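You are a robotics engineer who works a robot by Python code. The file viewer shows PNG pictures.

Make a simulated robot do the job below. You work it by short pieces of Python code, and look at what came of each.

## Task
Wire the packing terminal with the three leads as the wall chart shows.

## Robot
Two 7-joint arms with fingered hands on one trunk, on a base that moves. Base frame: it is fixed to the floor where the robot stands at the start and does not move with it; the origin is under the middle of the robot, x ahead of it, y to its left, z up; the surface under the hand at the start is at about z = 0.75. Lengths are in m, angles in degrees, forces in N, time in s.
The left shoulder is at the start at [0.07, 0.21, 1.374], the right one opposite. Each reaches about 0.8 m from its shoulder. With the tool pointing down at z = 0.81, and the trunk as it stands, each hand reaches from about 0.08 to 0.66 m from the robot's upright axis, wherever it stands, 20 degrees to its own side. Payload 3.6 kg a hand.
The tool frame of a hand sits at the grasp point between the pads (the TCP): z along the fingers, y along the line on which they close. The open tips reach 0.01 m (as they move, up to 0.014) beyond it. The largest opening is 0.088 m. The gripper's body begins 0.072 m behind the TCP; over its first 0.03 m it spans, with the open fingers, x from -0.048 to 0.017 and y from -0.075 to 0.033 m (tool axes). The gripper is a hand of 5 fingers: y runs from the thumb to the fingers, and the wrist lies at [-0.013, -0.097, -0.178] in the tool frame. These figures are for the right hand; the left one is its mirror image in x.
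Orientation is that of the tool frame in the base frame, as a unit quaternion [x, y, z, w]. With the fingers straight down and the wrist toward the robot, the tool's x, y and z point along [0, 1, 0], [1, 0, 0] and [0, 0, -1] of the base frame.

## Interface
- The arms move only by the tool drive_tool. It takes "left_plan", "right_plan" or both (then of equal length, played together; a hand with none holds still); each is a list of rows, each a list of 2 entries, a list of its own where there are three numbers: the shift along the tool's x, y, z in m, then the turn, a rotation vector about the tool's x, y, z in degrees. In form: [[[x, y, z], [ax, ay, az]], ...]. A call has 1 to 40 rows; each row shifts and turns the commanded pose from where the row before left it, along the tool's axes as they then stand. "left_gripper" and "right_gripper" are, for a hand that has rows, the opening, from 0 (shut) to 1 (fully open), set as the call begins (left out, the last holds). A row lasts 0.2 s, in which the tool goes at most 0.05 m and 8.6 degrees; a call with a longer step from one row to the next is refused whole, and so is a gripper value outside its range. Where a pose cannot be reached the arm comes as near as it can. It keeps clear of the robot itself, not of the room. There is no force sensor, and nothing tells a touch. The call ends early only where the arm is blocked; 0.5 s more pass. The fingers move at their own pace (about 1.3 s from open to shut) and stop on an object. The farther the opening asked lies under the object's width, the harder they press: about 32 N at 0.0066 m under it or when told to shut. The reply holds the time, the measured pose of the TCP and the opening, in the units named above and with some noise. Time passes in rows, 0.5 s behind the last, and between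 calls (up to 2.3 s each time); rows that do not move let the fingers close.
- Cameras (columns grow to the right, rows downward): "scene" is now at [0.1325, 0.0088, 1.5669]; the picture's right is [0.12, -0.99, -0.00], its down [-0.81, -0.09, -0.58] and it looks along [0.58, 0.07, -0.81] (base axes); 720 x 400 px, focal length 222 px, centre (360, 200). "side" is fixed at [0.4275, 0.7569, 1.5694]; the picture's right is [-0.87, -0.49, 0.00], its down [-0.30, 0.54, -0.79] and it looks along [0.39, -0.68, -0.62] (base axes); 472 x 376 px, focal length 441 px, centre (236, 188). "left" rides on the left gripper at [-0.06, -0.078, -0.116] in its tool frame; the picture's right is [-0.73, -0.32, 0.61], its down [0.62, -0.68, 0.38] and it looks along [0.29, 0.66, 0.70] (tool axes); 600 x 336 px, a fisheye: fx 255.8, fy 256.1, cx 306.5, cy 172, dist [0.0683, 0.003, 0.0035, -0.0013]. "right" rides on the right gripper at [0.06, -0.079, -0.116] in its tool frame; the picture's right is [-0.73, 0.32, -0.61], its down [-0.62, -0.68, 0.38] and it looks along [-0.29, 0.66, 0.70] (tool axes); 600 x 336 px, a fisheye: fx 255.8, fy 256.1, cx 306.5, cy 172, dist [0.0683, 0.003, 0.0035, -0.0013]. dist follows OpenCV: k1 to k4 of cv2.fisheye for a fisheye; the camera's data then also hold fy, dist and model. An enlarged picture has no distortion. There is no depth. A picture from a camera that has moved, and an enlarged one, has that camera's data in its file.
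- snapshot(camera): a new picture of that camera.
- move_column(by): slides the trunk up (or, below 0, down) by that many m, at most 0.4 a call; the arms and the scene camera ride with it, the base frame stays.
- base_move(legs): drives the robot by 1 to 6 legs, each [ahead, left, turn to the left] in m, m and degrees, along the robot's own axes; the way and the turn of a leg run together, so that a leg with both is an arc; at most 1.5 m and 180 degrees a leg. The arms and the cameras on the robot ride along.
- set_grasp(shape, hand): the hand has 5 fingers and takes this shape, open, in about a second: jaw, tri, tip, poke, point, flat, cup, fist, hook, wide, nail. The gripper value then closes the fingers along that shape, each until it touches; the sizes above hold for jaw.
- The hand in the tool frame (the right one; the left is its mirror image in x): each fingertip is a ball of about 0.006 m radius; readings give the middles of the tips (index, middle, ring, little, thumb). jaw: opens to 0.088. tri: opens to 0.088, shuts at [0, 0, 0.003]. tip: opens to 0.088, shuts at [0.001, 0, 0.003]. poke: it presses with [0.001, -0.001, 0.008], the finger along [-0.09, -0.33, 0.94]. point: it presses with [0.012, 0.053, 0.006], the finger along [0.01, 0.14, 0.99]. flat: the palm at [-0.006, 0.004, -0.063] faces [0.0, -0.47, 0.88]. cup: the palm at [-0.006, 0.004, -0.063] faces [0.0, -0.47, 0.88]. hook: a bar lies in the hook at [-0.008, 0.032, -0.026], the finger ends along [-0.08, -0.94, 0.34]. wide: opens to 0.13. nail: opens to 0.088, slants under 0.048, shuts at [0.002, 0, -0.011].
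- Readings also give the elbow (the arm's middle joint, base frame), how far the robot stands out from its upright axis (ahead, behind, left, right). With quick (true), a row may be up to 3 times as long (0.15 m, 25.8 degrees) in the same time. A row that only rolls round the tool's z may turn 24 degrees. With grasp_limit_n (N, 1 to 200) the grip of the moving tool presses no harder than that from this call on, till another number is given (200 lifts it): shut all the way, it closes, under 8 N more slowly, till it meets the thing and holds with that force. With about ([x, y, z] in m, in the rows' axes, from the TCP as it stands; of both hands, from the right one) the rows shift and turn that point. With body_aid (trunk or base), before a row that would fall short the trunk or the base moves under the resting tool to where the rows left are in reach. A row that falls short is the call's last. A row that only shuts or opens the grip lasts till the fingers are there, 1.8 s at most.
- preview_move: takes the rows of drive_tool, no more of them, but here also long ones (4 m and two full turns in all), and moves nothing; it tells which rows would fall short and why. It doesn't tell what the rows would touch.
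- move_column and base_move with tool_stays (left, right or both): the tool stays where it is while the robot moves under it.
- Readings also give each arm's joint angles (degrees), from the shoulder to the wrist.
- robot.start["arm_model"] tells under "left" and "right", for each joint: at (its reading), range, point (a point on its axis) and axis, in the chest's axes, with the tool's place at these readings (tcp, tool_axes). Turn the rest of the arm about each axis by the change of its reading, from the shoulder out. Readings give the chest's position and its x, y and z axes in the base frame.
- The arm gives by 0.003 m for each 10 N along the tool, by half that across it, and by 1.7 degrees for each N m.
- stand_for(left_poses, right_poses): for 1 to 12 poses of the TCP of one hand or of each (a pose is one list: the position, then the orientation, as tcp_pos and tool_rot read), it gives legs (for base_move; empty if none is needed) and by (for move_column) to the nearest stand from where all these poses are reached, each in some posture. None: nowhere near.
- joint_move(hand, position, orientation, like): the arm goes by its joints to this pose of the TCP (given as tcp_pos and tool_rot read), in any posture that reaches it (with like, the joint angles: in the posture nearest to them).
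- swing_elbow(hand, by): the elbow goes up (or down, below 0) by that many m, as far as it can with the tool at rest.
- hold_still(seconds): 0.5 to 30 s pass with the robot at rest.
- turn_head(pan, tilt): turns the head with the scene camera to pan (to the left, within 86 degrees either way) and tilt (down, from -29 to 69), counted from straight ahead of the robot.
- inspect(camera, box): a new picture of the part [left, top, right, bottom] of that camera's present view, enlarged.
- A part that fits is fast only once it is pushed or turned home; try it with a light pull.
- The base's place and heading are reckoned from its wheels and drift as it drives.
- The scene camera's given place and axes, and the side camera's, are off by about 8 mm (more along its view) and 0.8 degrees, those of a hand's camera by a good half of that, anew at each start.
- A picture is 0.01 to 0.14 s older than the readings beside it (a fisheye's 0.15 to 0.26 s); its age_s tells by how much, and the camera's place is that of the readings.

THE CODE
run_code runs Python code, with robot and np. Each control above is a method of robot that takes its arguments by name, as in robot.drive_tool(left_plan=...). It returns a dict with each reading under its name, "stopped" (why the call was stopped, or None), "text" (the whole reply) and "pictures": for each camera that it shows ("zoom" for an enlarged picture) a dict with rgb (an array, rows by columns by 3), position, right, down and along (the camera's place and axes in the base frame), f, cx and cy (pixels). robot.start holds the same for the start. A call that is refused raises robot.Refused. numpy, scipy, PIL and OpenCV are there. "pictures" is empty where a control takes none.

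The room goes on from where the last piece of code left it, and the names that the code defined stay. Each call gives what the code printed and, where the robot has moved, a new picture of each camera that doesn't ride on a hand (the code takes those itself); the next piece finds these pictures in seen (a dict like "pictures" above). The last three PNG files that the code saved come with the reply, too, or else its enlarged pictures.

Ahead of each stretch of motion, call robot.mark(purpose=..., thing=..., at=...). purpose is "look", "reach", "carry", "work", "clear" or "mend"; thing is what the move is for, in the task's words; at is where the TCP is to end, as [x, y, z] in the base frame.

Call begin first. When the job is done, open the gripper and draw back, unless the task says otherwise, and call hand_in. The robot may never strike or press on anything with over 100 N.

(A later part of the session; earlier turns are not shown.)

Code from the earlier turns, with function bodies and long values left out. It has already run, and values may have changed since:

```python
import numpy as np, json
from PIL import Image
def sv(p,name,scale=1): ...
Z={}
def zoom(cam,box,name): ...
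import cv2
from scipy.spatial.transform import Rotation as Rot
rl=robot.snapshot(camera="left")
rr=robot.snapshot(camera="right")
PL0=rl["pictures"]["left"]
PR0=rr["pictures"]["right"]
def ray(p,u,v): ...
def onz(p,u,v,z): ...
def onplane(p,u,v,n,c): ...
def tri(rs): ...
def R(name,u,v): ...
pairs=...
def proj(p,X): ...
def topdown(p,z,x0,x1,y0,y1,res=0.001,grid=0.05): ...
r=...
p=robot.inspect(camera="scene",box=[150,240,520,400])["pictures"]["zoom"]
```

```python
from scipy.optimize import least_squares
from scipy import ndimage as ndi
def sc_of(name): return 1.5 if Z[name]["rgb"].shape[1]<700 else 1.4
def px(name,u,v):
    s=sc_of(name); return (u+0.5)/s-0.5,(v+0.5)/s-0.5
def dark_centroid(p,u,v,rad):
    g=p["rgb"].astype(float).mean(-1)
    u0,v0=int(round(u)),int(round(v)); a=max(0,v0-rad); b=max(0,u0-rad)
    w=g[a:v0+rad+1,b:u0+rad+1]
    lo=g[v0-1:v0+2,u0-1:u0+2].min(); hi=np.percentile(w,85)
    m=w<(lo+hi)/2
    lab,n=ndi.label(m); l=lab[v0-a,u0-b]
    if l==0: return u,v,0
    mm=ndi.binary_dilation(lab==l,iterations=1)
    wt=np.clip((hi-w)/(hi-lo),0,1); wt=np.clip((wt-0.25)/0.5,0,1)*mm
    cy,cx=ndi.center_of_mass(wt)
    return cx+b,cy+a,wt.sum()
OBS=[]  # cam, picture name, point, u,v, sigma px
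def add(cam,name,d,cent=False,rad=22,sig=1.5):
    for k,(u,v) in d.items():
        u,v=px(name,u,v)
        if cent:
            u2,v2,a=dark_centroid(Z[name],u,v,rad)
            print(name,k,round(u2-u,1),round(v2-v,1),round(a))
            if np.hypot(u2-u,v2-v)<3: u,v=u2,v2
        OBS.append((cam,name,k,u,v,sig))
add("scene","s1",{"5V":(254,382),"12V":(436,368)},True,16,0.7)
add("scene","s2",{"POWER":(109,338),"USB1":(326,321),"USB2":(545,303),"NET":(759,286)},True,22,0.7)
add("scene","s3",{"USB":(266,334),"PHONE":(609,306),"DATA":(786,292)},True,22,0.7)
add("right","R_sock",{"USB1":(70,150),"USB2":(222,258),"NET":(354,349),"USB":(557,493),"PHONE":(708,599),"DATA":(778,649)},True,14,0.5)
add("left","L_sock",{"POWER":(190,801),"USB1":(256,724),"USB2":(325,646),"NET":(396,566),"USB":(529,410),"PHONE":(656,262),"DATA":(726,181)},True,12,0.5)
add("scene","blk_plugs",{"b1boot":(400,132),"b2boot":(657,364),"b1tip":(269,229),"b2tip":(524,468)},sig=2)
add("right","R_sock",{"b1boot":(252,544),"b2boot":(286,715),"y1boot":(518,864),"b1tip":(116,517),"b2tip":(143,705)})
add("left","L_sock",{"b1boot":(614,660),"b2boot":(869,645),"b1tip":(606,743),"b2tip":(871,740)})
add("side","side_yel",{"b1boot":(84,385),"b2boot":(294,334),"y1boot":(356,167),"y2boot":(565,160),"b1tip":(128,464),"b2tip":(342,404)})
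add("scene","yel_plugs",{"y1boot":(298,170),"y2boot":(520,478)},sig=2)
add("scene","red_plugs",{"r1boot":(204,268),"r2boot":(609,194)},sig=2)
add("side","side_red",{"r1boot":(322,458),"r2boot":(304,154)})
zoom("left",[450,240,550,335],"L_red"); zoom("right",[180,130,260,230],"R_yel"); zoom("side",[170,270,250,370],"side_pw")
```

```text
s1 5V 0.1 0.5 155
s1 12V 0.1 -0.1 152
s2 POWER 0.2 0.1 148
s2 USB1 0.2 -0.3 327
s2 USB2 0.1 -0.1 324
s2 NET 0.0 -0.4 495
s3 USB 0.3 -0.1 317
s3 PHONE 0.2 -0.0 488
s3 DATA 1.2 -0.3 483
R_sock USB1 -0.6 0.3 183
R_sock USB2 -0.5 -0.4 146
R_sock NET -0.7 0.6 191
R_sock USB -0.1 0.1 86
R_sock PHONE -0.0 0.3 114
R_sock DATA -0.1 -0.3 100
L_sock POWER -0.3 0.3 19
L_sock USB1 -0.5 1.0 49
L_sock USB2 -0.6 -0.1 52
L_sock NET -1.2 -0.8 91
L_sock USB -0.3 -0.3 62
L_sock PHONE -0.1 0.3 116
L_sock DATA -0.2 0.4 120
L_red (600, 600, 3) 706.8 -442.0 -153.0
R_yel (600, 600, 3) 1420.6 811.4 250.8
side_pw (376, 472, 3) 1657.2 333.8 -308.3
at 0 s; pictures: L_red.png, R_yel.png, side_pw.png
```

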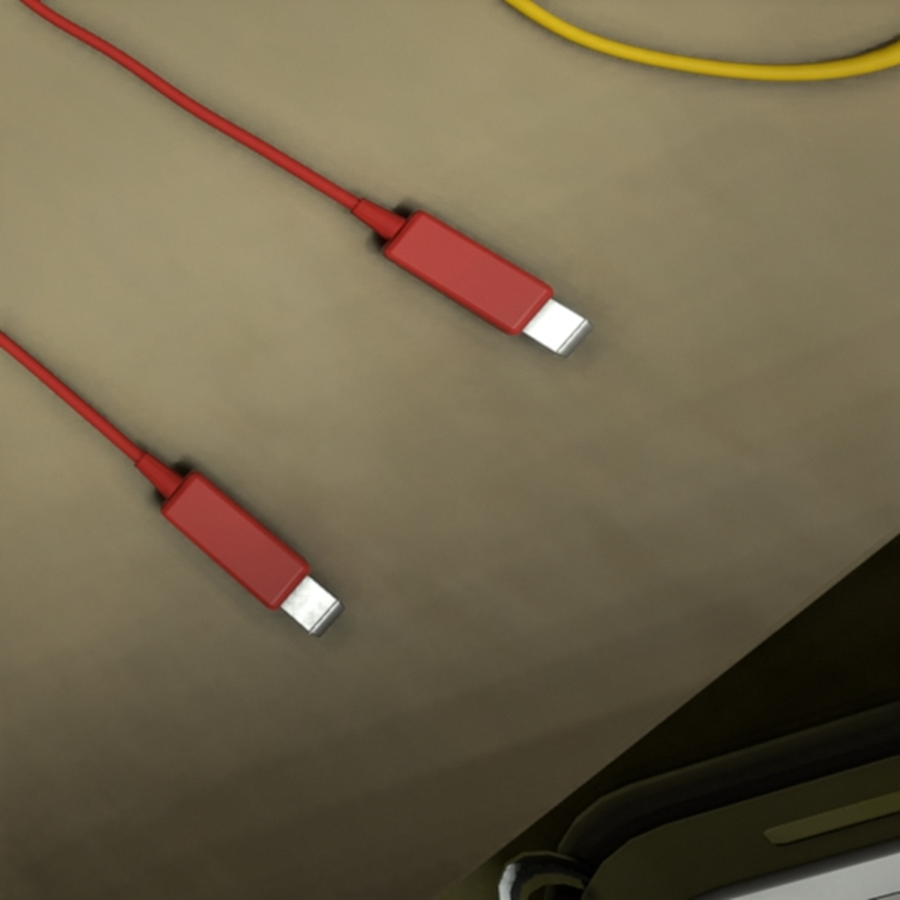

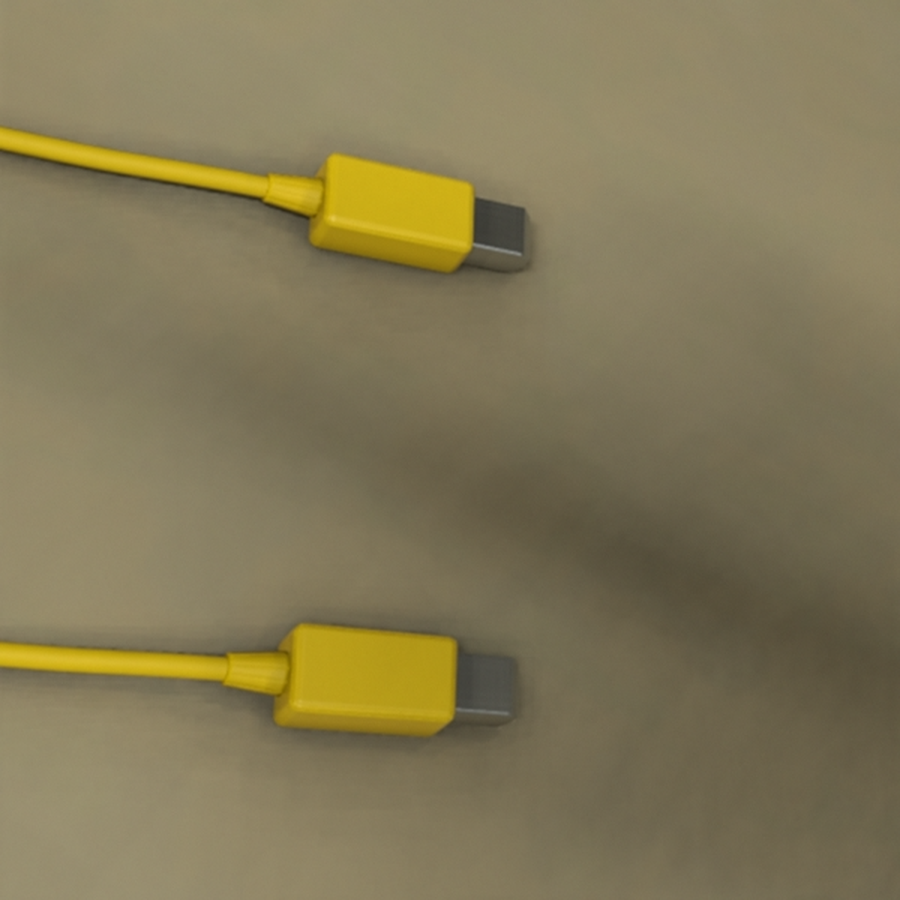

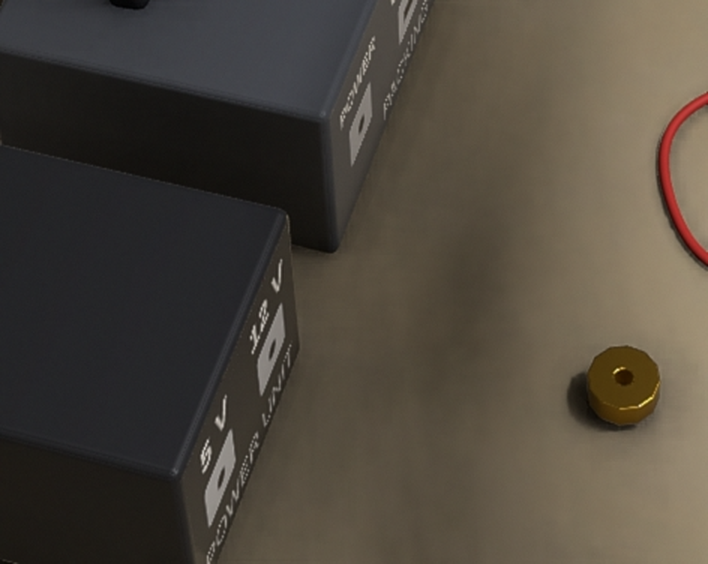

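```python
add("left","L_red",{"r1boot":(140,458),"r2boot":(357,205)})
add("right","R_yel",{"y1boot":(267,188),"y2boot":(226,670)})
add("side","side_pw",{"POWER":(361,124),"12V":(271,350),"5V":(220,479)},sig=1.0)
def camcorr(p,e):
    Rm=np.array([p["right"],p["down"],p["along"]],float).T
    U,_,Vt=np.linalg.svd(Rm); Rm=U@Vt
    R2=Rm@Rot.from_rotvec(e[3:]).as_matrix()
    q=dict(p); q["position"]=np.array(p["position"])+Rm@e[:3]; q["right"],q["down"],q["along"]=R2.T
    return q
cams=["scene","side","left","right"]
prior={"scene":[.005,.005,.009]+[np.radians(.6)]*3,"side":[.005,.005,.009]+[np.radians(.6)]*3,"left":[.003,.003,.005]+[np.radians(.35)]*3,"right":[.003,.003,.005]+[np.radians(.35)]*3}
names=sorted({o[2] for o in OBS})
X0={k:tri([ray(Z[o[1]],o[3],o[4]) for o in OBS if o[2]==k])[0] for k in names}
def res(x):
    E={c:x[6*i:6*i+6] for i,c in enumerate(cams)}; P={k:x[24+3*i:27+3*i] for i,k in enumerate(names)}
    r=[E[c]/prior[c] for c in cams]
    cc={}
    for c,n,k,u,v,s in OBS:
        if n not in cc: cc[n]=camcorr(Z[n],E[c])
        r.append((proj(cc[n],P[k])[0]-[u,v])/s)
    r.append(np.array([P["r1boot"][2]-P["r2boot"][2],P["y1boot"][2]-P["y2boot"][2],P["b1boot"][2]-P["b2boot"][2],P["r1boot"][2]-P["b1boot"][2]+0.001,P["y1boot"][2]-P["b1boot"][2]])/[.0004,.0004,.0004,.001,.0015])
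    r.append(np.array([P["POWER"][2]-P["NET"][2],P["USB1"][2]-P["NET"][2],P["USB2"][2]-P["NET"][2],P["PHONE"][2]-P["DATA"][2]])/.0003)
    return np.concatenate(r)
x0=np.concatenate([np.zeros(24)]+[X0[k] for k in names])
so=least_squares(res,x0,x_scale=0.01); x=so.x
E={c:x[6*i:6*i+6] for i,c in enumerate(cams)}; P={k:x[24+3*i:27+3*i] for i,k in enumerate(names)}
cov=np.linalg.inv(so.jac.T@so.jac); sd=np.sqrt(np.diag(cov))
print("rms",np.sqrt(np.mean(so.fun**2)),np.abs(so.fun).max())
for c in cams: print(c,E[c][:3]*1000,np.degrees(E[c][3:]))
for i,k in enumerate(names): print(k,P[k],sd[24+3*i:27+3*i])
d=P["POWER"]-P["NET"]; yaw=np.degrees(np.arctan2(-d[0],d[1])); print("yaw",yaw)
Ut=np.array([np.cos(np.radians(yaw)),np.sin(np.radians(yaw)),0]); Vt=np.array([-Ut[1],Ut[0],0])
T=lambda X:np.array([X@Ut,X@Vt,X[2]])
for k in names: print(k,T(P[k]))
```

```text
rms 0.45534535841287793 1.424645653243374
scene [ 0.5202  0.6097 -1.7682] [ 0.3318 -0.5721 -0.4516]
side [-0.9541 -1.0286 11.7018] [0.2803 0.3832 0.6969]
left [-2.2685  1.8868  3.4792] [-0.0084 -0.0929 -0.4022]
right [ 1.6164  1.6323 -1.3708] [-0.0049 -0.2177  0.3248]
12V [0.7585 0.3349 0.7914] [0.0041 0.0037 0.0047]
5V [0.7466 0.3853 0.7912] [0.0041 0.0039 0.0048]
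DATA [ 0.8873 -0.213   0.7933] [0.0051 0.0033 0.0048]
NET [0.826  0.0504 0.7918] [0.0045 0.0027 0.0047]
PHONE [ 0.8749 -0.1607  0.7933] [0.005  0.0031 0.0048]
POWER [0.7823 0.2342 0.7918] [0.0042 0.0032 0.0047]
USB [ 0.8516 -0.0611  0.7929] [0.0048 0.0028 0.0048]
USB1 [0.7969 0.1732 0.7917] [0.0043 0.003  0.0047]
USB2 [0.8115 0.1113 0.7918] [0.0044 0.0028 0.0047]
b1boot [0.7085 0.0035 0.7589] [0.004  0.0026 0.0049]
b1tip [0.6731 0.0365 0.7584] [0.0038 0.0026 0.0049]
b2boot [ 0.6418 -0.0697  0.7588] [0.0037 0.0026 0.0049]
b2tip [ 0.6063 -0.0372  0.7595] [0.0035 0.0025 0.0049]
r1boot [0.4595 0.1465 0.7587] [0.003  0.0026 0.0048]
r2boot [0.4908 0.0521 0.7587] [0.0031 0.0024 0.0048]
y1boot [ 0.653  -0.1865  0.7594] [0.0039 0.0029 0.0051]
y2boot [ 0.5683 -0.2384  0.7594] [0.0035 0.0031 0.0051]
yaw 13.378946596553735
12V [0.8154 0.1503 0.7914]
5V [0.8155 0.202  0.7912]
DATA [ 0.814  -0.4125  0.7933]
NET [ 0.8152 -0.1421  0.7918]
PHONE [ 0.814  -0.3588  0.7933]
POWER [0.8152 0.0468 0.7918]
USB [ 0.8143 -0.2565  0.7929]
USB1 [ 0.8153 -0.0159  0.7917]
USB2 [ 0.8152 -0.0795  0.7918]
b1boot [ 0.6901 -0.1605  0.7589]
b1tip [ 0.6632 -0.1202  0.7584]
b2boot [ 0.6083 -0.2163  0.7588]
b2tip [ 0.5812 -0.1765  0.7595]
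r1boot [0.4809 0.0362 0.7587]
r2boot [ 0.4896 -0.0629  0.7587]
y1boot [ 0.5921 -0.3325  0.7594]
y2boot [ 0.4977 -0.3635  0.7594]
at 0 s; pictures: none, as the robot has not moved
```

```python
def C(name):
    cam={"L":"left","R":"right"}.get(name[0],"side" if name.startswith("side") else "scene")
    return camcorr(Z[name],E[cam])
def RR(name,u,v): return ray(C(name),*px(name,u,v))
def OZ(name,u,v,z): return T(onz(C(name),*px(name,u,v),z))
def OU(name,u,v,uu): return T(onplane(C(name),*px(name,u,v),Ut,uu))
zt=0.752
print("table corner",OZ("floor",901,184,zt),"edge",OZ("floor",30,274,zt),OZ("floor",500,228,zt))
print("wall floor",OZ("floor",775,290,0),OZ("floor",826,470,0),OZ("floor",840,472,0.08))
print("leg",OZ("floor",737,281,0),OZ("floor",756,282,0),OZ("floor",260,335,0))
for h in (0.2,0.3,0.4): print("base",h,onz(C("floor"),*px("floor",525,387),h),onz(C("floor"),*px("floor",650,405),h))
print("term top",OU("s2",878,165,.815),"bottom",OU("s2",866,357,.815))
print("pu",OU("s1",120,283,.815),OU("s1",505,255,.815),OU("s1",192,467,.815))
print("dock",OU("s3",138,238,.815),OU("s3",424,212,.815),OU("s3",117,426,.815))
print("outlet",OU("s3",546,205,.815),OU("s3",910,174,.815))
print("nuts",OZ("floor",454,33,zt+.012),OZ("floor",398,40,zt+.012))
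# monitor & scanner
print("mon br",T(tri([RR("R_sock",457,220),RR("L_sock",275,473)])[0]),"mon tr",T(tri([RR("R_sock",528,5),RR("L_sock",160,352)])[0]))
print("scanner front top L",T(tri([RR("R_sock",597,268),RR("L_sock",402,290)])[0]),"front top R",T(tri([RR("R_sock",688,336),RR("L_sock",467,215)])[0]))
print("mon left", OZ("side_sock",232,303,0.83))
# plug sizes
for nm,pts,z in (("L_red",[(417,210),(555,290),(517,336),(383,252),(590,322),(562,354),(551,299),(523,331)],zt+.012),("R_yel",[(297,624),(457,636),(456,707),(294,699),(516,657),(513,710)],zt+.014),("blk_plugs",[(269,229),(293,210),(370,152),(400,132),(315,165),(345,200)],zt+.007)):
    Q=np.array([OZ(nm,u,v,z) for u,v in pts]); print(nm); print(Q, np.linalg.norm(np.diff(Q,axis=0),axis=1))
# socket sizes
print("NET hole",OU("s2",735,275,.815),OU("s2",782,272,.815),OU("s2",735,299,.815))
print("USB hole",OU("s2",521,298,.815),OU("s2",569,294,.815),OU("s2",522,312,.815))
print("DC hole",OU("s2",96,338,.815),OU("s2",122,338,.815))
print("plate",OU("s2",501,280,.815),OU("s2",589,274,.815),OU("s2",502,331,.815))
```

```text
table corner [ 0.3862 -0.5034  0.752 ] edge [0.3894 0.6497 0.752 ] [0.3844 0.0508 0.752 ]
wall floor [ 0.4025 -0.5352  0.    ] [ 0.0542 -0.5361  0.    ] [ 0.0522 -0.536   0.08  ]
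leg [ 0.432  -0.4497  0.    ] [ 0.4249 -0.4948  0.    ] [0.4328 0.6804 0.    ]
base 0.2 [0.2272 0.1183 0.2   ] [ 0.229  -0.1228  0.2   ]
base 0.3 [0.2201 0.1102 0.3   ] [ 0.2218 -0.1132  0.3   ]
base 0.4 [0.2131 0.1022 0.4   ] [ 0.2146 -0.1037  0.4   ]
term top [ 0.815  -0.1742  0.8388] bottom [ 0.815  -0.1758  0.7559]
pu [0.815  0.2277 0.8374] [0.815  0.1227 0.8364] [0.815 0.228 0.757]
dock [ 0.815  -0.2142  0.8371] [ 0.815  -0.2961  0.8385] [ 0.815  -0.2156  0.7561]
outlet [ 0.815  -0.3316  0.8374] [ 0.815  -0.4375  0.8383]
nuts [0.6987 0.113  0.764 ] [0.6946 0.202  0.764 ]
mon br [ 0.9028 -0.1469  0.8372] mon tr [ 0.9355 -0.1458  0.9355]
scanner front top L [ 0.8362 -0.2315  0.9058] front top R [ 0.8378 -0.2799  0.9059]
mon left [0.9062 0.0449 0.83  ]
L_red
[[ 0.48   -0.0708  0.764 ]
 [ 0.4513 -0.0739  0.764 ]
 [ 0.4496 -0.0582  0.764 ]
 [ 0.4784 -0.0556  0.764 ]
 [ 0.4431 -0.0721  0.764 ]
 [ 0.4421 -0.0612  0.764 ]
 [ 0.4505 -0.0713  0.764 ]
 [ 0.4496 -0.0602  0.764 ]] [0.0289 0.0157 0.0289 0.039  0.0109 0.0132 0.0111]
R_yel
[[ 0.5079 -0.3704  0.766 ]
 [ 0.5177 -0.3979  0.766 ]
 [ 0.5046 -0.4025  0.766 ]
 [ 0.4947 -0.3752  0.766 ]
 [ 0.5183 -0.4097  0.766 ]
 [ 0.5082 -0.4127  0.766 ]] [0.0291 0.0139 0.029  0.0418 0.0106]
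blk_plugs
[[ 0.6622 -0.1201  0.759 ]
 [ 0.6677 -0.1274  0.759 ]
 [ 0.6847 -0.1513  0.759 ]
 [ 0.6905 -0.1606  0.759 ]
 [ 0.682  -0.1355  0.759 ]
 [ 0.6695 -0.1421  0.759 ]] [0.0092 0.0293 0.011  0.0265 0.0141]
NET hole [ 0.815  -0.1349  0.7974] [ 0.815  -0.1486  0.7971] [ 0.815  -0.1352  0.787 ]
USB hole [ 0.815  -0.0725  0.795 ] [ 0.815  -0.0864  0.795 ] [ 0.815  -0.0726  0.7888]
DC hole [0.815  0.0506 0.7926] [0.815  0.0432 0.7916]
plate [ 0.815  -0.0668  0.8034] [ 0.815  -0.0923  0.8029] [ 0.815  -0.0666  0.7812]
at 0 s; pictures: none, as the robot has not moved
```

```python
AM=robot.start["arm_model"]
def fk(hand,q):
    m=AM[hand]; Rm=np.eye(3); t=np.zeros(3); pts=[]; axs=[]
    for i in range(7):
        p0=np.array(m["point"][i]); a0=np.array(m["axis"][i]); a0=a0/np.linalg.norm(a0)
        pts.append(Rm@p0+t); axs.append(Rm@a0)
        Ri=Rot.from_rotvec(a0*np.radians(q[i]-m["at"][i])).as_matrix()
        t=t+Rm@(p0-Ri@p0); Rm=Rm@Ri
    return Rm@np.array(m["tcp"])+t, Rm@np.array(m["tool_axes"]).T, np.array(pts), np.array(axs)
for h in ("left","right"):
    print(fk(h,[0,0,0,2,0,0,0])[2], fk(h,[0,0,0,2,0,0,0])[0]); print(fk(h,[0,0,0,2,0,0,0])[1])
r=robot.preview_move(right_plan=[[[0.1,0,0.1],[0,0,0]],[[0,0,0.1],[0,0,80]]])
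print(r)
r=robot.preview_move(right_plan=[[[0.1,0,0.1],[0,0,0]],[[0,0,0.1],[0,0,170]]])
print(r)
```

```text
[[ 0.0666  0.1428  0.0003]
 [ 0.0665  0.2107  0.0002]
 [ 0.0668  0.2107 -0.0918]
 [ 0.0964  0.2107 -0.3065]
 [ 0.0708  0.2107 -0.4007]
 [ 0.0783  0.2107 -0.5986]
 [ 0.0804  0.2106 -0.6536]] [ 0.0562  0.1979 -0.7999]
[[ 0.0001  0.8206 -0.5716]
 [ 1.     -0.0002 -0.0001]
 [-0.0002 -0.5716 -0.8206]]
[[ 0.0666 -0.1419  0.0004]
 [ 0.0666 -0.2098  0.0004]
 [ 0.0669 -0.2098 -0.0917]
 [ 0.0965 -0.2099 -0.3063]
 [ 0.0709 -0.2099 -0.4005]
 [ 0.0782 -0.21   -0.5983]
 [ 0.0803 -0.21   -0.6533]] [ 0.0561 -0.1975 -0.7996]
[[ 0.0001  0.8206 -0.5716]
 [ 1.     -0.0003 -0.0002]
 [-0.0003 -0.5716 -0.8206]]
{'stopped': None, 'text': 'every row is in reach\nright fingertips at the last pose, as now bent (base frame): [[0.505, -0.231, 0.836], [0.491, -0.235, 0.835], [0.477, -0.237, 0.838], [0.464, -0.237, 0.854], [0.483, -0.134, 0.837]]', 'every row is in reach': '', 'right fingertips at the last pose, as now bent (base frame)': [[0.505, -0.231, 0.836], [0.491, -0.235, 0.835], [0.477, -0.237, 0.838], [0.464, -0.237, 0.854], [0.483, -0.134, 0.837]], 'pictures': {}}
{'stopped': None, 'text': 'right hand would fall short: row 2 (row 2: joint 3, 6 at its end (1 is at the shoulder); short by 0.021 m and 34.0 degrees; the last pose is in reach with the trunk moved by -0.15 m; with body_aid the robot looks for a place from which the rows are in reach)\nright fingertips at the last pose, as now bent (base frame): [[0.444, -0.197, 0.836], [0.44, -0.184, 0.835], [0.438, -0.17, 0.838], [0.438, -0.157, 0.854], [0.54, -0.175, 0.837]]', 'right hand would fall short': 'row 2 (row 2: joint 3, 6 at its end (1 is at the shoulder); short by 0.021 m and 34.0 degrees; the last pose is in reach with the trunk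 moved by -0.15 m; with body_aid the robot looks for a place from which the rows are in reach)', 'right fingertips at the last pose, as now bent (base frame)': [[0.444, -0.197, 0.836], [0.44, -0.184, 0.835], [0.438, -0.17, 0.838], [0.438, -0.157, 0.854], [0.54, -0.175, 0.837]], 'pictures': {}}
at 0 s; pictures: scene, side
```

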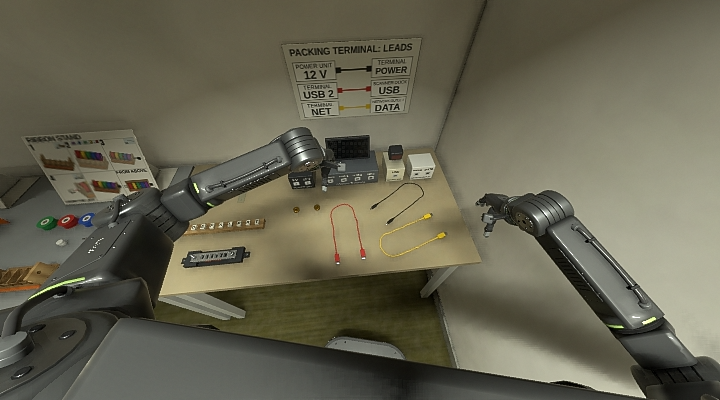

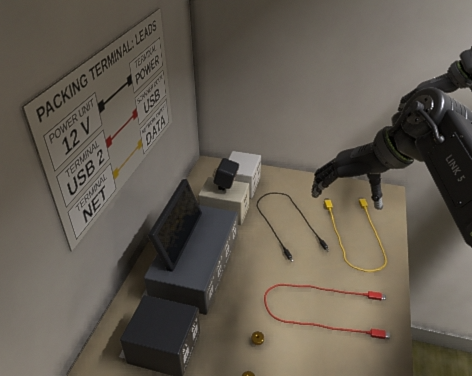

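```python
KIN={}
for h in ("left","right"):
    tcp,R0,pts,axs=fk(h,[0]*7)
    print(h,np.round(axs,2).tolist())
    KIN[h]=dict(tcp=tcp,R0=R0,S=pts[1],El=pts[3],W=pts[5],ax=np.round(axs),rng=np.array(AM[h]["range"]))
    KIN[h]["wt"]=R0.T@(pts[5]-tcp)
def ik_all(h,p,Rm,psis=np.radians(np.arange(-180,180,4))):
    """p,Rm in chest frame -> list of (q, elbow, margin)"""
    K=KIN[h]; S=K["S"]; W=p+Rm@K["wt"]; d=W-S; L=np.linalg.norm(d)
    a=K["El"]-S; b=K["W"]-K["El"]; ax=K["ax"]
    qs=np.radians(np.linspace(20,150,261)); Ls=np.linalg.norm(a+Rot.from_rotvec(np.outer(qs,ax[3])).apply(b),axis=1)
    if L>Ls[0] or L<Ls[-1]: return None
    q4=np.interp(-L,-Ls,qs); R4=Rot.from_rotvec(ax[3]*q4); w0=a+R4.apply(b)
    Ra=Rot.align_vectors([d/L],[w0/np.linalg.norm(w0)])[0]
    Rs=Rot.from_rotvec(np.outer(psis,d/L))*Ra
    e=Rs.as_euler("YXZ"); q123=e*np.array([ax[0][1],ax[1][0],ax[2][2]])
    Rw=(Rs*R4).inv()*Rot.from_matrix(Rm@K["R0"].T)
    w=Rw.as_euler("ZYZ"); sg=np.array([ax[4][2],ax[5][1],ax[6][2]])
    out=[]; el=S+Rs.apply(a)
    wrap=lambda x:(x+np.pi)%(2*np.pi)-np.pi
    for ww in (w,np.stack([wrap(w[:,0]+np.pi),-w[:,1],wrap(w[:,2]+np.pi)],1)):
        q=np.degrees(np.column_stack([q123,np.full(len(psis),q4),ww*sg]))
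        mg=np.minimum(q-K["rng"][:,0],K["rng"][:,1]-q).min(1)
        out.append((q,el,mg))
    return out
# test
for h in ("left","right"):
    tcp,Rm,pts,_=fk(h,AM[h]["at"]); o=ik_all(h,tcp,Rm)
    for q,el,mg in o:
        i=np.argmin(np.linalg.norm(el-pts[3],axis=1)); print(q[i],mg[i])
def toolR(hand,yaw,tilt,mode="A"):
    """nose direction yaw (deg), fingers tilted toward the nose by tilt"""
    n=np.array([np.cos(np.radians(yaw)),np.sin(np.radians(yaw)),0]); up=np.array([0,0,1.])
    z=np.sin(np.radians(tilt))*n-np.cos(np.radians(tilt))*up
    f=np.cos(np.radians(tilt))*n+np.sin(np.radians(tilt))*up
    sgn=(1 if hand=="right" else -1)*(1 if mode=="A" else -1)
    x=sgn*f; return np.column_stack([x,np.cross(z,x),z])
# table-frame targets (TCP)
plugsT={"b1":(0.680,-0.145,124),"b2":(0.598,-0.20,124),"r1":(0.461,0.034,185),"r2":(0.470,-0.065,185),"y1":(0.598,-0.351,-71),"y2":(0.504,-0.382,-71)}
socksT={"12V":0.150,"POWER":0.047,"USB2":-0.0795,"NET":-0.142,"USB":-0.2565,"DATA":-0.4125}
def feas(h,pT,yaw,tilt,mode,base,zc,wallm=0.09):
    Rb=Rot.from_euler("z",base[2],degrees=True).as_matrix(); ob=np.array([base[0],base[1],zc])
    o=ik_all(h,Rb.T@(np.array(pT)-ob),Rb.T@toolR(h,yaw,tilt,mode))
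    if o is None: return [-99,-99]
    r=[]
    for q,el,mg in o:
        ew=el@Rb.T+ob; ok=(ew[:,1]>-0.536+wallm)&(ew[:,2]>0.93)&(np.abs(el[:,1])>0.17)
        r.append(int(np.max(np.where(ok,mg,-98))))
    return r
for h,mode,tilt in (("right","A",15),("left","A",15),("right","B",30),("left","B",30)):
  for base in ((0.25,-0.05,0),(0.25,0.15,0),(0.25,-0.05,-25)):
    for zc in (1.374,1.25):
        print(h,mode,base,zc," ".join(f"{k}:{max(feas(h,(a,b,0.762),y,tilt,mode,base,zc))}" for k,(a,b,y) in plugsT.items()),"|"," ".join(f"{k}:{max(feas(h,(0.795,v,0.795),0,tilt,mode,base,zc))}" for k,v in socksT.items()))
```

```text
left [[0.0, -1.0, 0.0], [1.0, 0.0, 0.0], [-0.0, 0.0, 1.0], [0.0, -1.0, 0.0], [-0.0, 0.0, 1.0], [-0.0, -1.0, 0.0], [-0.0, 0.0, 1.0]]
right [[0.0, -1.0, 0.0], [-1.0, -0.0, -0.0], [0.0, -0.0, -1.0], [0.0, -1.0, 0.0], [0.0, -0.0, -1.0], [-0.0, -1.0, 0.0], [0.0, -0.0, -1.0]]
[ 53.7895  44.0384 -63.0789 109.9854  34.7771 -78.4806  59.0717] 2.519416692779771
[  53.7895   44.0384  -63.0789  109.9854 -145.2229   78.4806 -120.9283] 2.519416692779771
[ 12.4764  50.6186 -22.6811 115.3222  31.3279 -69.8126  36.0111] 11.187404038676206
[  12.4764   50.6186  -22.6811  115.3222 -148.6721   69.8126 -143.9889] 11.187404038676206
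right A (0.25, -0.05, 0) 1.374 b1:51 b2:65 r1:33 r2:48 y1:12 y2:15 | 12V:-99 POWER:-99 USB2:-99 NET:-99 USB:20 DATA:29
right A (0.25, -0.05, 0) 1.25 b1:47 b2:34 r1:42 r2:36 y1:7 y2:-1 | 12V:-99 POWER:-99 USB2:-98 NET:3 USB:8 DATA:15
right A (0.25, 0.15, 0) 1.374 b1:42 b2:52 r1:49 r2:45 y1:-99 y2:26 | 12V:-99 POWER:-99 USB2:21 NET:23 USB:23 DATA:-99
right A (0.25, 0.15, 0) 1.25 b1:53 b2:54 r1:32 r2:36 y1:18 y2:19 | 12V:-98 POWER:6 USB2:10 NET:11 USB:18 DATA:34
right A (0.25, -0.05, -25) 1.374 b1:-99 b2:39 r1:-98 r2:25 y1:-99 y2:9 | 12V:-99 POWER:-99 USB2:-99 NET:-99 USB:-99 DATA:-99
right A (0.25, -0.05, -25) 1.25 b1:35 b2:38 r1:21 r2:34 y1:0 y2:4 | 12V:-99 POWER:-99 USB2:-99 NET:-99 USB:-99 DATA:14
left A (0.25, -0.05, 0) 1.374 b1:-99 b2:-99 r1:53 r2:46 y1:-99 y2:-99 | 12V:19 POWER:-99 USB2:-99 NET:-99 USB:-99 DATA:-99
left A (0.25, -0.05, 0) 1.25 b1:-99 b2:-99 r1:30 r2:35 y1:-99 y2:-99 | 12V:9 POWER:3 USB2:-99 NET:-99 USB:-99 DATA:-99
left A (0.25, 0.15, 0) 1.374 b1:-99 b2:-99 r1:30 r2:-98 y1:-99 y2:-99 | 12V:-99 POWER:-99 USB2:-99 NET:-99 USB:-99 DATA:-99
left A (0.25, 0.15, 0) 1.25 b1:-99 b2:-99 r1:38 r2:-98 y1:-99 y2:-99 | 12V:-98 POWER:-99 USB2:-99 NET:-99 USB:-99 DATA:-99
left A (0.25, -0.05, -25) 1.374 b1:-99 b2:-99 r1:52 r2:54 y1:-99 y2:-99 | 12V:17 POWER:13 USB2:-99 NET:-99 USB:-99 DATA:-99
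left A (0.25, -0.05, -25) 1.25 b1:17 b2:26 r1:21 r2:24 y1:-98 y2:-98 | 12V:6 POWER:6 USB2:4 NET:3 USB:-99 DATA:-99
right B (0.25, -0.05, 0) 1.374 b1:-99 b2:-99 r1:-99 r2:-98 y1:49 y2:38 | 12V:-99 POWER:-99 USB2:32 NET:39 USB:33 DATA:-99
right B (0.25, -0.05, 0) 1.25 b1:-9 b2:8 r1:-98 r2:-22 y1:28 y2:20 | 12V:-98 POWER:30 USB2:51 NET:59 USB:39 DATA:17
right B (0.25, 0.15, 0) 1.374 b1:-99 b2:-99 r1:3 r2:5 y1:60 y2:53 | 12V:27 POWER:39 USB2:29 NET:-99 USB:-99 DATA:-99
right B (0.25, 0.15, 0) 1.25 b1:-8 b2:8 r1:3 r2:2 y1:47 y2:41 | 12V:46 POWER:59 USB2:56 NET:51 USB:31 DATA:-99
right B (0.25, -0.05, -25) 1.374 b1:-99 b2:-99 r1:-99 r2:-99 y1:46 y2:53 | 12V:-99 POWER:-99 USB2:-99 NET:-99 USB:-99 DATA:-99
right B (0.25, -0.05, -25) 1.25 b1:-99 b2:-99 r1:-99 r2:-98 y1:34 y2:29 | 12V:-99 POWER:-99 USB2:-98 NET:-98 USB:29 DATA:-99
left B (0.25, -0.05, 0) 1.374 b1:-99 b2:-99 r1:0 r2:-99 y1:-99 y2:-99 | 12V:34 POWER:39 USB2:-98 NET:-99 USB:-99 DATA:-99
left B (0.25, -0.05, 0) 1.25 b1:-99 b2:-99 r1:6 r2:-98 y1:-99 y2:-99 | 12V:57 POWER:59 USB2:42 NET:31 USB:-98 DATA:-99
left B (0.25, 0.15, 0) 1.374 b1:-99 b2:-99 r1:-99 r2:-99 y1:-99 y2:-99 | 12V:27 POWER:-99 USB2:-99 NET:-99 USB:-99 DATA:-99
left B (0.25, 0.15, 0) 1.25 b1:-99 b2:-99 r1:-98 r2:-99 y1:-99 y2:-99 | 12V:46 POWER:29 USB2:-99 NET:-99 USB:-99 DATA:-99
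left B (0.25, -0.05, -25) 1.374 b1:-99 b2:-99 r1:14 r2:10 y1:-99 y2:-99 | 12V:60 POWER:66 USB2:59 NET:50 USB:27 DATA:-99
left B (0.25, -0.05, -25) 1.25 b1:-14 b2:-98 r1:11 r2:11 y1:28 y2:22 | 12V:50 POWER:45 USB2:48 NET:53 USB:46 DATA:-99
at 0 s; pictures: none, as the robot has not moved
```

```python
import itertools,time
def feas2(h,pT,yaw,tilt,base,zc,mode="A",ret=False):
    Rb=Rot.from_euler("z",base[2],degrees=True).as_matrix(); ob=np.array([base[0],base[1],zc])
    o=ik_all(h,Rb.T@(np.array(pT)-ob),Rb.T@toolR(h,yaw,tilt,mode),np.radians(np.arange(-180,180,6)))
    if o is None: return -99
    best=-98; bq=None
    for q,el,mg in o:
        ew=el@Rb.T+ob; ok=(ew[:,1]>-0.536+0.10)&(ew[:,2]>0.93)&(np.abs(el[:,1])>0.19)&(q[:,5]<0)
        m=np.where(ok,np.minimum(mg,q[:,3]-25),-98); i=np.argmax(m)
        if m[i]>best: best=m[i]; bq=(q[i],ew[i])
    return (best,bq) if ret else int(best)
t0=time.time()
tab={}
for bu,bv,bh,zc in itertools.product((0.26,0.32),(0.0,0.1,0.2,0.3,0.4),(-15,0,15,30),(1.25,1.31,1.374)):
    base=(bu,bv,bh); d={}
    for k,(a,b,y) in plugsT.items(): d[k]=feas2("right",(a,b,0.762),y,15,base,zc)
    for k,v in socksT.items(): d[k]=min(feas2("right",(0.795,v,0.795),0,15,base,zc),feas2("right",(0.72,v,0.83),0,15,base,zc))
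    tab[(bu,bv,bh,zc)]=d
print(time.time()-t0)
for nm,ks in (("black",["b1","b2","12V","POWER"]),("red",["r1","r2","USB2","USB"]),("yellow",["y1","y2","NET","DATA"]),("ry",["r1","r2","USB2","USB","y1","y2","NET","DATA"]),("all",list(plugsT)+list(socksT))):
    L=sorted(tab,key=lambda b:-min(tab[b][k] for k in ks))[:6]
    print(nm)
    for b in L: print("  ",b,{k:tab[b][k] for k in ks})
```

```text
1.565587043762207
black
   (0.26, 0.2, 15, 1.374) {'b1': 20, 'b2': 21, '12V': 3, 'POWER': 6}
   (0.32, 0.1, 30, 1.374) {'b1': 33, 'b2': 25, '12V': 3, 'POWER': 4}
   (0.32, 0.2, 30, 1.374) {'b1': 30, 'b2': 21, '12V': 5, 'POWER': 3}
   (0.26, 0.2, 30, 1.31) {'b1': 31, 'b2': 27, '12V': 2, 'POWER': 3}
   (0.32, 0.1, 30, 1.31) {'b1': 26, 'b2': 18, '12V': 2, 'POWER': 3}
   (0.26, 0.1, 30, 1.374) {'b1': 39, 'b2': 30, '12V': 1, 'POWER': 1}
red
   (0.32, 0.3, 30, 1.374) {'r1': 21, 'r2': 19, 'USB2': 20, 'USB': 19}
   (0.32, 0.3, 15, 1.374) {'r1': 44, 'r2': 34, 'USB2': 18, 'USB': 18}
   (0.26, 0.2, 30, 1.374) {'r1': 41, 'r2': 28, 'USB2': 12, 'USB': 28}
   (0.26, 0.3, 15, 1.31) {'r1': 47, 'r2': 32, 'USB2': 12, 'USB': 23}
   (0.32, 0.4, 0, 1.25) {'r1': 37, 'r2': 24, 'USB2': 12, 'USB': 21}
   (0.32, 0.2, 30, 1.374) {'r1': 39, 'r2': 22, 'USB2': 11, 'USB': 26}
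yellow
   (0.26, 0.2, 30, 1.25) {'y1': 23, 'y2': 21, 'NET': 15, 'DATA': 27}
   (0.32, 0.2, 30, 1.25) {'y1': 22, 'y2': 20, 'NET': 10, 'DATA': 27}
   (0.26, 0.1, 30, 1.374) {'y1': 27, 'y2': 27, 'NET': 9, 'DATA': 14}
   (0.26, 0.0, 30, 1.374) {'y1': 26, 'y2': 34, 'NET': 7, 'DATA': 23}
   (0.32, 0.1, 30, 1.374) {'y1': 25, 'y2': 31, 'NET': 7, 'DATA': 31}
   (0.32, 0.2, 15, 1.31) {'y1': 30, 'y2': 30, 'NET': 7, 'DATA': 26}
ry
   (0.26, 0.1, 30, 1.374) {'r1': 51, 'r2': 42, 'USB2': 7, 'USB': 18, 'y1': 27, 'y2': 27, 'NET': 9, 'DATA': 14}
   (0.26, 0.1, 15, 1.374) {'r1': 55, 'r2': 53, 'USB2': 8, 'USB': 18, 'y1': 26, 'y2': 23, 'NET': 6, 'DATA': 6}
   (0.32, 0.1, 30, 1.374) {'r1': 48, 'r2': 40, 'USB2': 5, 'USB': 18, 'y1': 25, 'y2': 31, 'NET': 7, 'DATA': 31}
   (0.26, 0.0, 15, 1.374) {'r1': 53, 'r2': 56, 'USB2': 3, 'USB': 7, 'y1': 20, 'y2': 23, 'NET': 4, 'DATA': 23}
   (0.26, 0.0, 30, 1.31) {'r1': 37, 'r2': 35, 'USB2': 3, 'USB': 6, 'y1': 24, 'y2': 30, 'NET': 3, 'DATA': 22}
   (0.26, 0.0, 30, 1.374) {'r1': 54, 'r2': 52, 'USB2': 3, 'USB': 11, 'y1': 26, 'y2': 34, 'NET': 7, 'DATA': 23}
all
   (0.32, 0.1, 30, 1.374) {'b1': 33, 'b2': 25, 'r1': 48, 'r2': 40, 'y1': 25, 'y2': 31, '12V': 3, 'POWER': 4, 'USB2': 5, 'NET': 7, 'USB': 18, 'DATA': 31}
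   (0.26, 0.2, 30, 1.31) {'b1': 31, 'b2': 27, 'r1': 38, 'r2': 18, 'y1': 24, 'y2': 24, '12V': 2, 'POWER': 3, 'USB2': 5, 'NET': 15, 'USB': 26, 'DATA': 2}
   (0.26, 0.1, 30, 1.374) {'b1': 39, 'b2': 30, 'r1': 51, 'r2': 42, 'y1': 27, 'y2': 27, '12V': 1, 'POWER': 1, 'USB2': 7, 'NET': 9, 'USB': 18, 'DATA': 14}
   (0.32, 0.1, 30, 1.31) {'b1': 26, 'b2': 18, 'r1': 31, 'r2': 35, 'y1': 26, 'y2': 38, '12V': 2, 'POWER': 3, 'USB2': 0, 'NET': 0, 'USB': 9, 'DATA': 28}
   (0.32, 0.2, 15, 1.31) {'b1': 33, 'b2': 23, 'r1': 35, 'r2': 42, 'y1': 30, 'y2': 30, '12V': 2, 'POWER': 1, 'USB2': 0, 'NET': 7, 'USB': 18, 'DATA': 26}
   (0.32, 0.2, 30, 1.31) {'b1': 25, 'b2': 18, 'r1': 35, 'r2': 12, 'y1': 24, 'y2': 23, '12V': 3, 'POWER': 0, 'USB2': 3, 'NET': 7, 'USB': 23, 'DATA': 25}
at 0 s; pictures: none, as the robot has not moved
```

```python
from scipy.interpolate import CubicSpline, PchipInterpolator
from scipy.spatial.transform import RotationSpline
YAW=yaw
RT=Rot.from_euler("z",YAW,degrees=True).as_matrix()   # table -> base
def poseT(hand,pT,yw,tilt,roll=0):
    Rm=toolR(hand,yw,tilt)
    if roll:
        n=np.array([np.cos(np.radians(yw)),np.sin(np.radians(yw)),0]); Rm=Rot.from_rotvec(n*np.radians(roll)).as_matrix()@Rm
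    return RT@np.array(pT,float),RT@Rm
def to_rows(ps):
    rows=[]
    for (p0,R0),(p1,R1) in zip(ps[:-1],ps[1:]):
        rows.append([(R0.T@(p1-p0)).tolist(),Rot.from_matrix(R0.T@R1).as_rotvec(degrees=True).tolist()])
    return rows
st=robot.start
cur={h:(np.array(st[h+"_tcp_pos"]),Rot.from_quat(st[h+"_tool_rot"]).as_matrix()) for h in("left","right")}
def hypo(pose,base,zc):
    Rb=RT@Rot.from_euler("z",base[2],degrees=True).as_matrix(); ob=RT@np.array([base[0],base[1],zc-1.374])
    return Rb.T@(pose[0]-ob),Rb.T@pose[1]
def seq(plug,sock,tilt,roll=0):
    a,b,y=plugsT[plug]; v=socksT[sock]
    return [poseT("right",(a,b,0.86),y,tilt),poseT("right",(a,b,0.762),y,tilt),poseT("right",(a,b,0.84),y,tilt),
      poseT("right",((a+0.72)/2,(b+v)/2,0.9),y/2,tilt,roll/2),poseT("right",(0.73,v,0.80),0,tilt,roll),poseT("right",(0.795,v,0.795),0,tilt,roll),poseT("right",(0.76,v,0.87),0,tilt,roll)]
def prev(seqs,base,zc):
    ps=[cur["right"]]+[hypo(p,base,zc) for s in seqs for p in s]
    try: t=robot.preview_move(right_plan=to_rows(ps))["text"].split("\n")[0]
    except robot.Refused as e: t="REF "+str(e)
    return t[:330]
for base,zc in (((0.28,0.18,20),1.34),((0.30,0.25,10),1.32),((0.26,0.2,25),1.31)):
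    print(base,zc)
    print("  blk",prev([seq("b1","POWER",12,25),seq("b2","12V",12,25)],base,zc))
    print("  red",prev([seq("r1","USB",12)],base,zc))
    print("  red",prev([seq("r2","USB2",12)],base,zc))
    print("  yel",prev([seq("y1","NET",12),seq("y2","DATA",12)],base,zc))
p=robot.inspect(camera="scene",box=[120,270,280,360])["pictures"]["zoom"]; sv(p,"fl2.png")
```

```text
(0.28, 0.18, 20) 1.34
  blk right hand would fall short: row 8, 9, 10, 11, 12, 14 (row 8: joint 7 at its end (1 is at the shoulder); short by 0.079 m and 33.0 degrees; another posture of the arm reaches the last pose; with body_aid the robot looks for a place from which the rows are in reach)
  red every row is in reach
  red every row is in reach
  yel right hand would fall short: row 2, 6, 7, 11, 12, 13, 14 (row 2: joint 7 at its end (1 is at the shoulder); short by 0.026 m and 1.0 degrees; another posture of the arm reaches the last pose; with body_aid the robot looks for a place from which the rows are in reach)
(0.3, 0.25, 10) 1.32
  blk right hand would fall short: row 8, 9, 10, 11, 14 (row 8: joint 7 at its end (1 is at the shoulder); short by 0.09 m and 38.0 degrees; another posture of the arm reaches the last pose; with body_aid the robot looks for a place from which the rows are in reach)
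  red every row is in reach
  red every row is in reach
  yel right hand would fall short: row 1, 4, 13 (row 1: joint 6, 7 at its end (1 is at the shoulder); short by 0.071 m and 26.0 degrees; another posture of the arm reaches the last pose; with body_aid the robot looks for a place from which the rows are in reach)
(0.26, 0.2, 25) 1.31
  blk right hand would fall short: row 8, 9, 11, 12, 13, 14 (row 8: joint 3, 7 at its end (1 is at the shoulder); short by 0.074 m and 31.0 degrees; another posture of the arm reaches the last pose; with body_aid the robot looks for a place from which the rows are in reach)
  red right hand would fall short: row 5, 6, 7 (row 5: joint 5 at its end (1 is at the shoulder); short by 0.108 m and 45.0 degrees; another posture of the arm reaches the last pose; with body_aid the robot looks for a place from which the rows are in reach)
  red every row is in reach
  yel right hand would fall short: row 1, 2, 3, 4, 5, 6, 7, 8, 9, 10, 11, 12, 13, 14 (row 1: joint 7 at its end (1 is at the shoulder); short by 0.03 m and 9.0 degrees; another posture of the arm reaches the last pose; with body_aid the robot looks for a place from which the rows are in reach)
at 0 s; pictures: scene, side, fl2.png
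```

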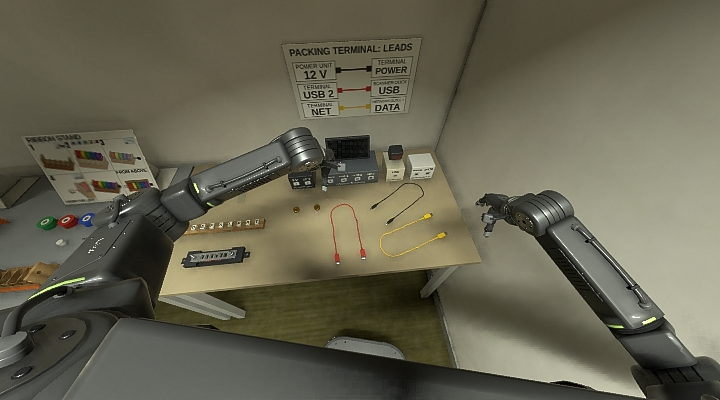

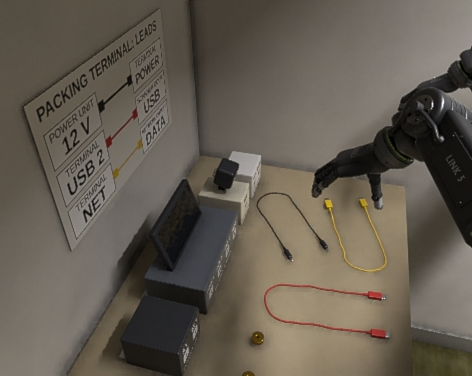

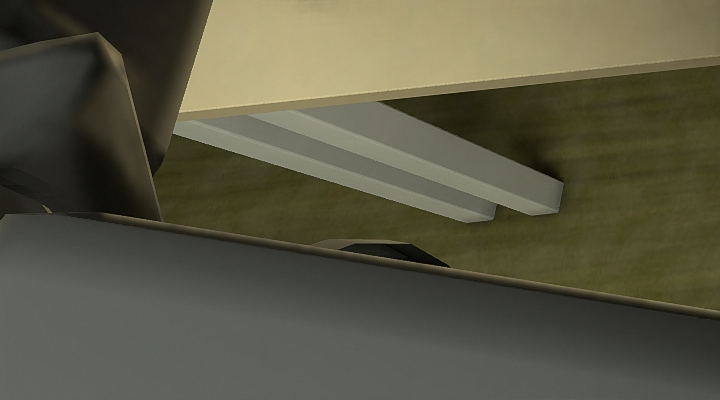

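```python
def show(h,pose,base,zc,els=None):
    p,Rm=hypo(pose,base,zc); o=ik_all(h,p-np.array([0,0,1.374]),Rm,np.radians(np.arange(-180,180,3)))
    if o is None: print("   far"); return
    q,el,mg=o[0]; q2,_,mg2=o[1]
    sg=-1 if h=="right" else 1
    ok=(sg*el[:,1]>0.17)&(q[:,1]>-23)&(np.abs(q[:,2])<147)&(q[:,0]>-66)
    idx=np.where(ok)[0]
    for tgt in (0,20,40,60):
        i=idx[np.argmin(np.abs(q[idx,1]-tgt)+ (q[idx,0]>110)*100)]
        qq=q[i] if q[i,5]<0 else q2[i]
        print("    ",np.round(qq).astype(int),end="")
    print()
for base,zc in (((0.28,0.18,20),1.34),((0.30,0.35,0),1.30)):
  print(base,zc)
  for pl,so_,roll in (("b1","POWER",25),("b2","12V",25),("r1","USB",0),("r2","USB2",0),("y1","NET",0),("y2","DATA",0)):
    s=seq(pl,so_,12,roll); print(" ",pl,so_)
    for i in (1,3,5): show("right",s[i],base,zc)
```

```text
(0.28, 0.18, 20) 1.34
  b1 POWER
     [  16    1   90   71   18  -91 -100]     [  51   20  145   71  -40  -82 -140]     [-28  40   7  71 102 -39 -69]     [-22  60 -27  71 153 -22 -94]
     [-22   1  28 123  10 -77  30]     [-30  20  17 123  15 -73  51]     [-35  40   7 123  18 -66  73]     [-36  61  -4 123  18 -60  96]
     [  3   0  11  84 -15 -79 107]     [  3  19 -12  84   4 -81 127]     [ 16  40 -46  84  26 -75 151]     [ 44  48 -90  84  43 -62 171]
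  b2 12V
     [   2    5   89   70   31  -95 -102]     [-31  20  40  70  82 -63 -81]     [-42  39  13  70 117 -41 -86]     [ -41   60  -18   70  172  -28 -116]
     [-30  -1  23 129   7 -74  35]     [-37  19  12 129   9 -71  58]     [-40  40   3 129  10 -67  81]     [-38  59  -8 129  10 -64 102]
     [ 10   0  -7  76 -14 -83 125]     [ 18  20 -38  76  11 -83 147]     [ 46  33 -90  76  43 -69 174]     [ 46  33 -90  76  43 -69 174]
  r1 USB
     [ -37    1   17  101   48  -82 -100]     [-40  21  -1 101  61 -64 -87]     [-36  41 -21 101  72 -45 -77]     [  31   60 -117  101 -102   -2  136]
     [  57    0  139  125  -12 -110 -124]     [-63  20  29 125  48 -33   4]     [-66  25  27 125  44 -29  11]     [-66  25  27 125  44 -29  11]
     [ 49   0 113  69 -65 -21  35]     [ -1  21  25  69 -19 -64  97]     [ -6  40  -3  69   2 -67 119]     [  58   60 -129   69   46  -47  169]
  r2 USB2
     [ 46   0 144  93 -57 -87 162]     [ -42   19   16   93   68  -75 -103]     [-45  41  -4  93  86 -54 -98]     [ -34   61  -33   93  110  -32 -102]
     [  65    0  146  129  -14 -105 -132]     [-61  20  23 129  34 -35  16]     [-65  30  19 129  23 -29  34]     [-65  30  19 129  23 -29  34]
     [  3   0  19  79 -40 -75 103]     [  1  20  -7  79 -17 -85 122]     [  69   41 -140   79   56  -62 -176]     [ 40  50 -90  79  34 -78 167]
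  y1 NET
     [ 20  12  90  55 -62 -70 119]     [ -2  20  50  55 -21 -85 137]     [-15  40  10  55  23 -85 160]     [ -7  60 -40  55  62 -70 177]
     [ -6   0  45 107 -34 -98  98]     [ -21   21   28  107  -10 -108  124]     [ -30   41   15  107   13 -107  147]     [ -35   59    4  107   31 -100  166]
     [  5  -1  32  78 -40 -67  93]     [ -2  20   5  78 -19 -78 114]     [  2  40 -23  78   3 -81 135]     [ 38  57 -90  78  33 -71 164]
  y2 DATA
     [  7   9  90  64 -48 -69 111]     [ 35  20 133  64 -89 -41  97]     [-34  39  15  64  29 -78 162]     [-33  59 -19  64  57 -64 178]
     [ 20   5  90  93 -44 -68  60]     [-22  20  53  93  -9 -89 101]     [-44  40  36  93  17 -87 130]     [-63  60  28  93  36 -76 152]
     [ 28  30  90  28 -59 -29  60]     [ 28  30  90  28 -59 -29  60]     [ 10  40  24  28  -6 -39  87]     [ 28  58 -90  28  64 -28 123]
(0.3, 0.35, 0) 1.3
  b1 POWER
     [  35   24   89   34   -6  -86 -108]     [  35   24   89   34   -6  -86 -108]     [ 14  40   7  34  83 -70 -88]     [  36   57  -91   34  172  -52 -104]
     [  6   0  41 109  11 -92  -6]     [ -7  20  25 109  27 -83  18]     [-15  40  13 109  38 -71  37]     [-19  59   1 109  44 -58  54]
     [ 13   0  14  80 -13 -80  83]     [ 12  21 -12  80   9 -81 105]     [  78   40 -136   80   64  -41  161]     [ 52  48 -91  80  49 -59 145]
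  b2 12V
     [  26   35   90   24    1  -88 -114]     [  26   35   90   24    1  -88 -114]     [  40   40  141   24  -57  -82 -125]     [  26   59  -90   24 -179  -63 -114]
     [ -6   1  37 119  17 -91   1]     [-18  20  24 119  29 -81  23]     [-25  39  15 119  36 -70  41]     [-31  59   6 119  39 -57  60]
     [ 11  -1  -4  82 -13 -84 101]     [ 17  20 -31  82  10 -85 123]     [ 51  37 -90  82  43 -68 155]     [ 51  37 -90  82  43 -68 155]
  r1 USB
     [ 63   1 143  96 -79 -75 158]     [ -28   20   18   96   57  -98 -108]     [ -32   39    1   96   75  -79 -100]     [-25  61 -25  96  94 -57 -98]
     [  49    0  106  107  -16 -114 -105]     [  84   20  133  107  -54  -90 -140]     [-45  40  37 107  78 -52 -24]     [-64  57  34 107  91 -30 -20]
     [ 49  13  90  35 -80 -29  54]     [  63   20  138   35 -149  -14   72]     [ 31  40 -28  35  12 -48  98]     [ 49  48 -90  35  47 -41 117]
  r2 USB2
     [  36    0  106   79  -53 -106  173]     [ -16   20   34   79   48 -110 -126]     [ -26   41   10   79   77  -89 -115]     [ -25   59  -14   79  100  -70 -115]
     [  67    0  121  114  -33 -106 -124]     [-29  19  42 114  61 -73 -27]     [-48  41  32 114  71 -47 -14]     [-64  58  31 114  77 -27  -5]
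     [ 16   1  23  71 -39 -64  80]     [ 13  21  -6  71 -17 -74 100]     [  74   41 -137   71   51  -56  161]     [ 47  48 -88  71  30 -69 143]
  y1 NET
   far
     [ 30   0  61  87 -55 -74  68]     [  9  19  33  87 -26 -94  90]     [ -1  39  13  87   0 -99 112]     [ -2  59  -9  87  24 -94 133]
     [  73    0  139   64 -175   -3  103]     [ 15  20   6  64 -18 -66  91]     [ 20  40 -31  64   6 -68 113]     [ 49  51 -90  64  33 -60 138]
  y2 DATA
   far
     [ 48  23  89  57 -70 -51  56]     [ 48  23  89  57 -70 -51  56]     [ 11  40  35  57 -11 -76  87]     [  1  60   3  57  22 -74 109]
   far
at 0 s; pictures: none, as the robot has not moved
```

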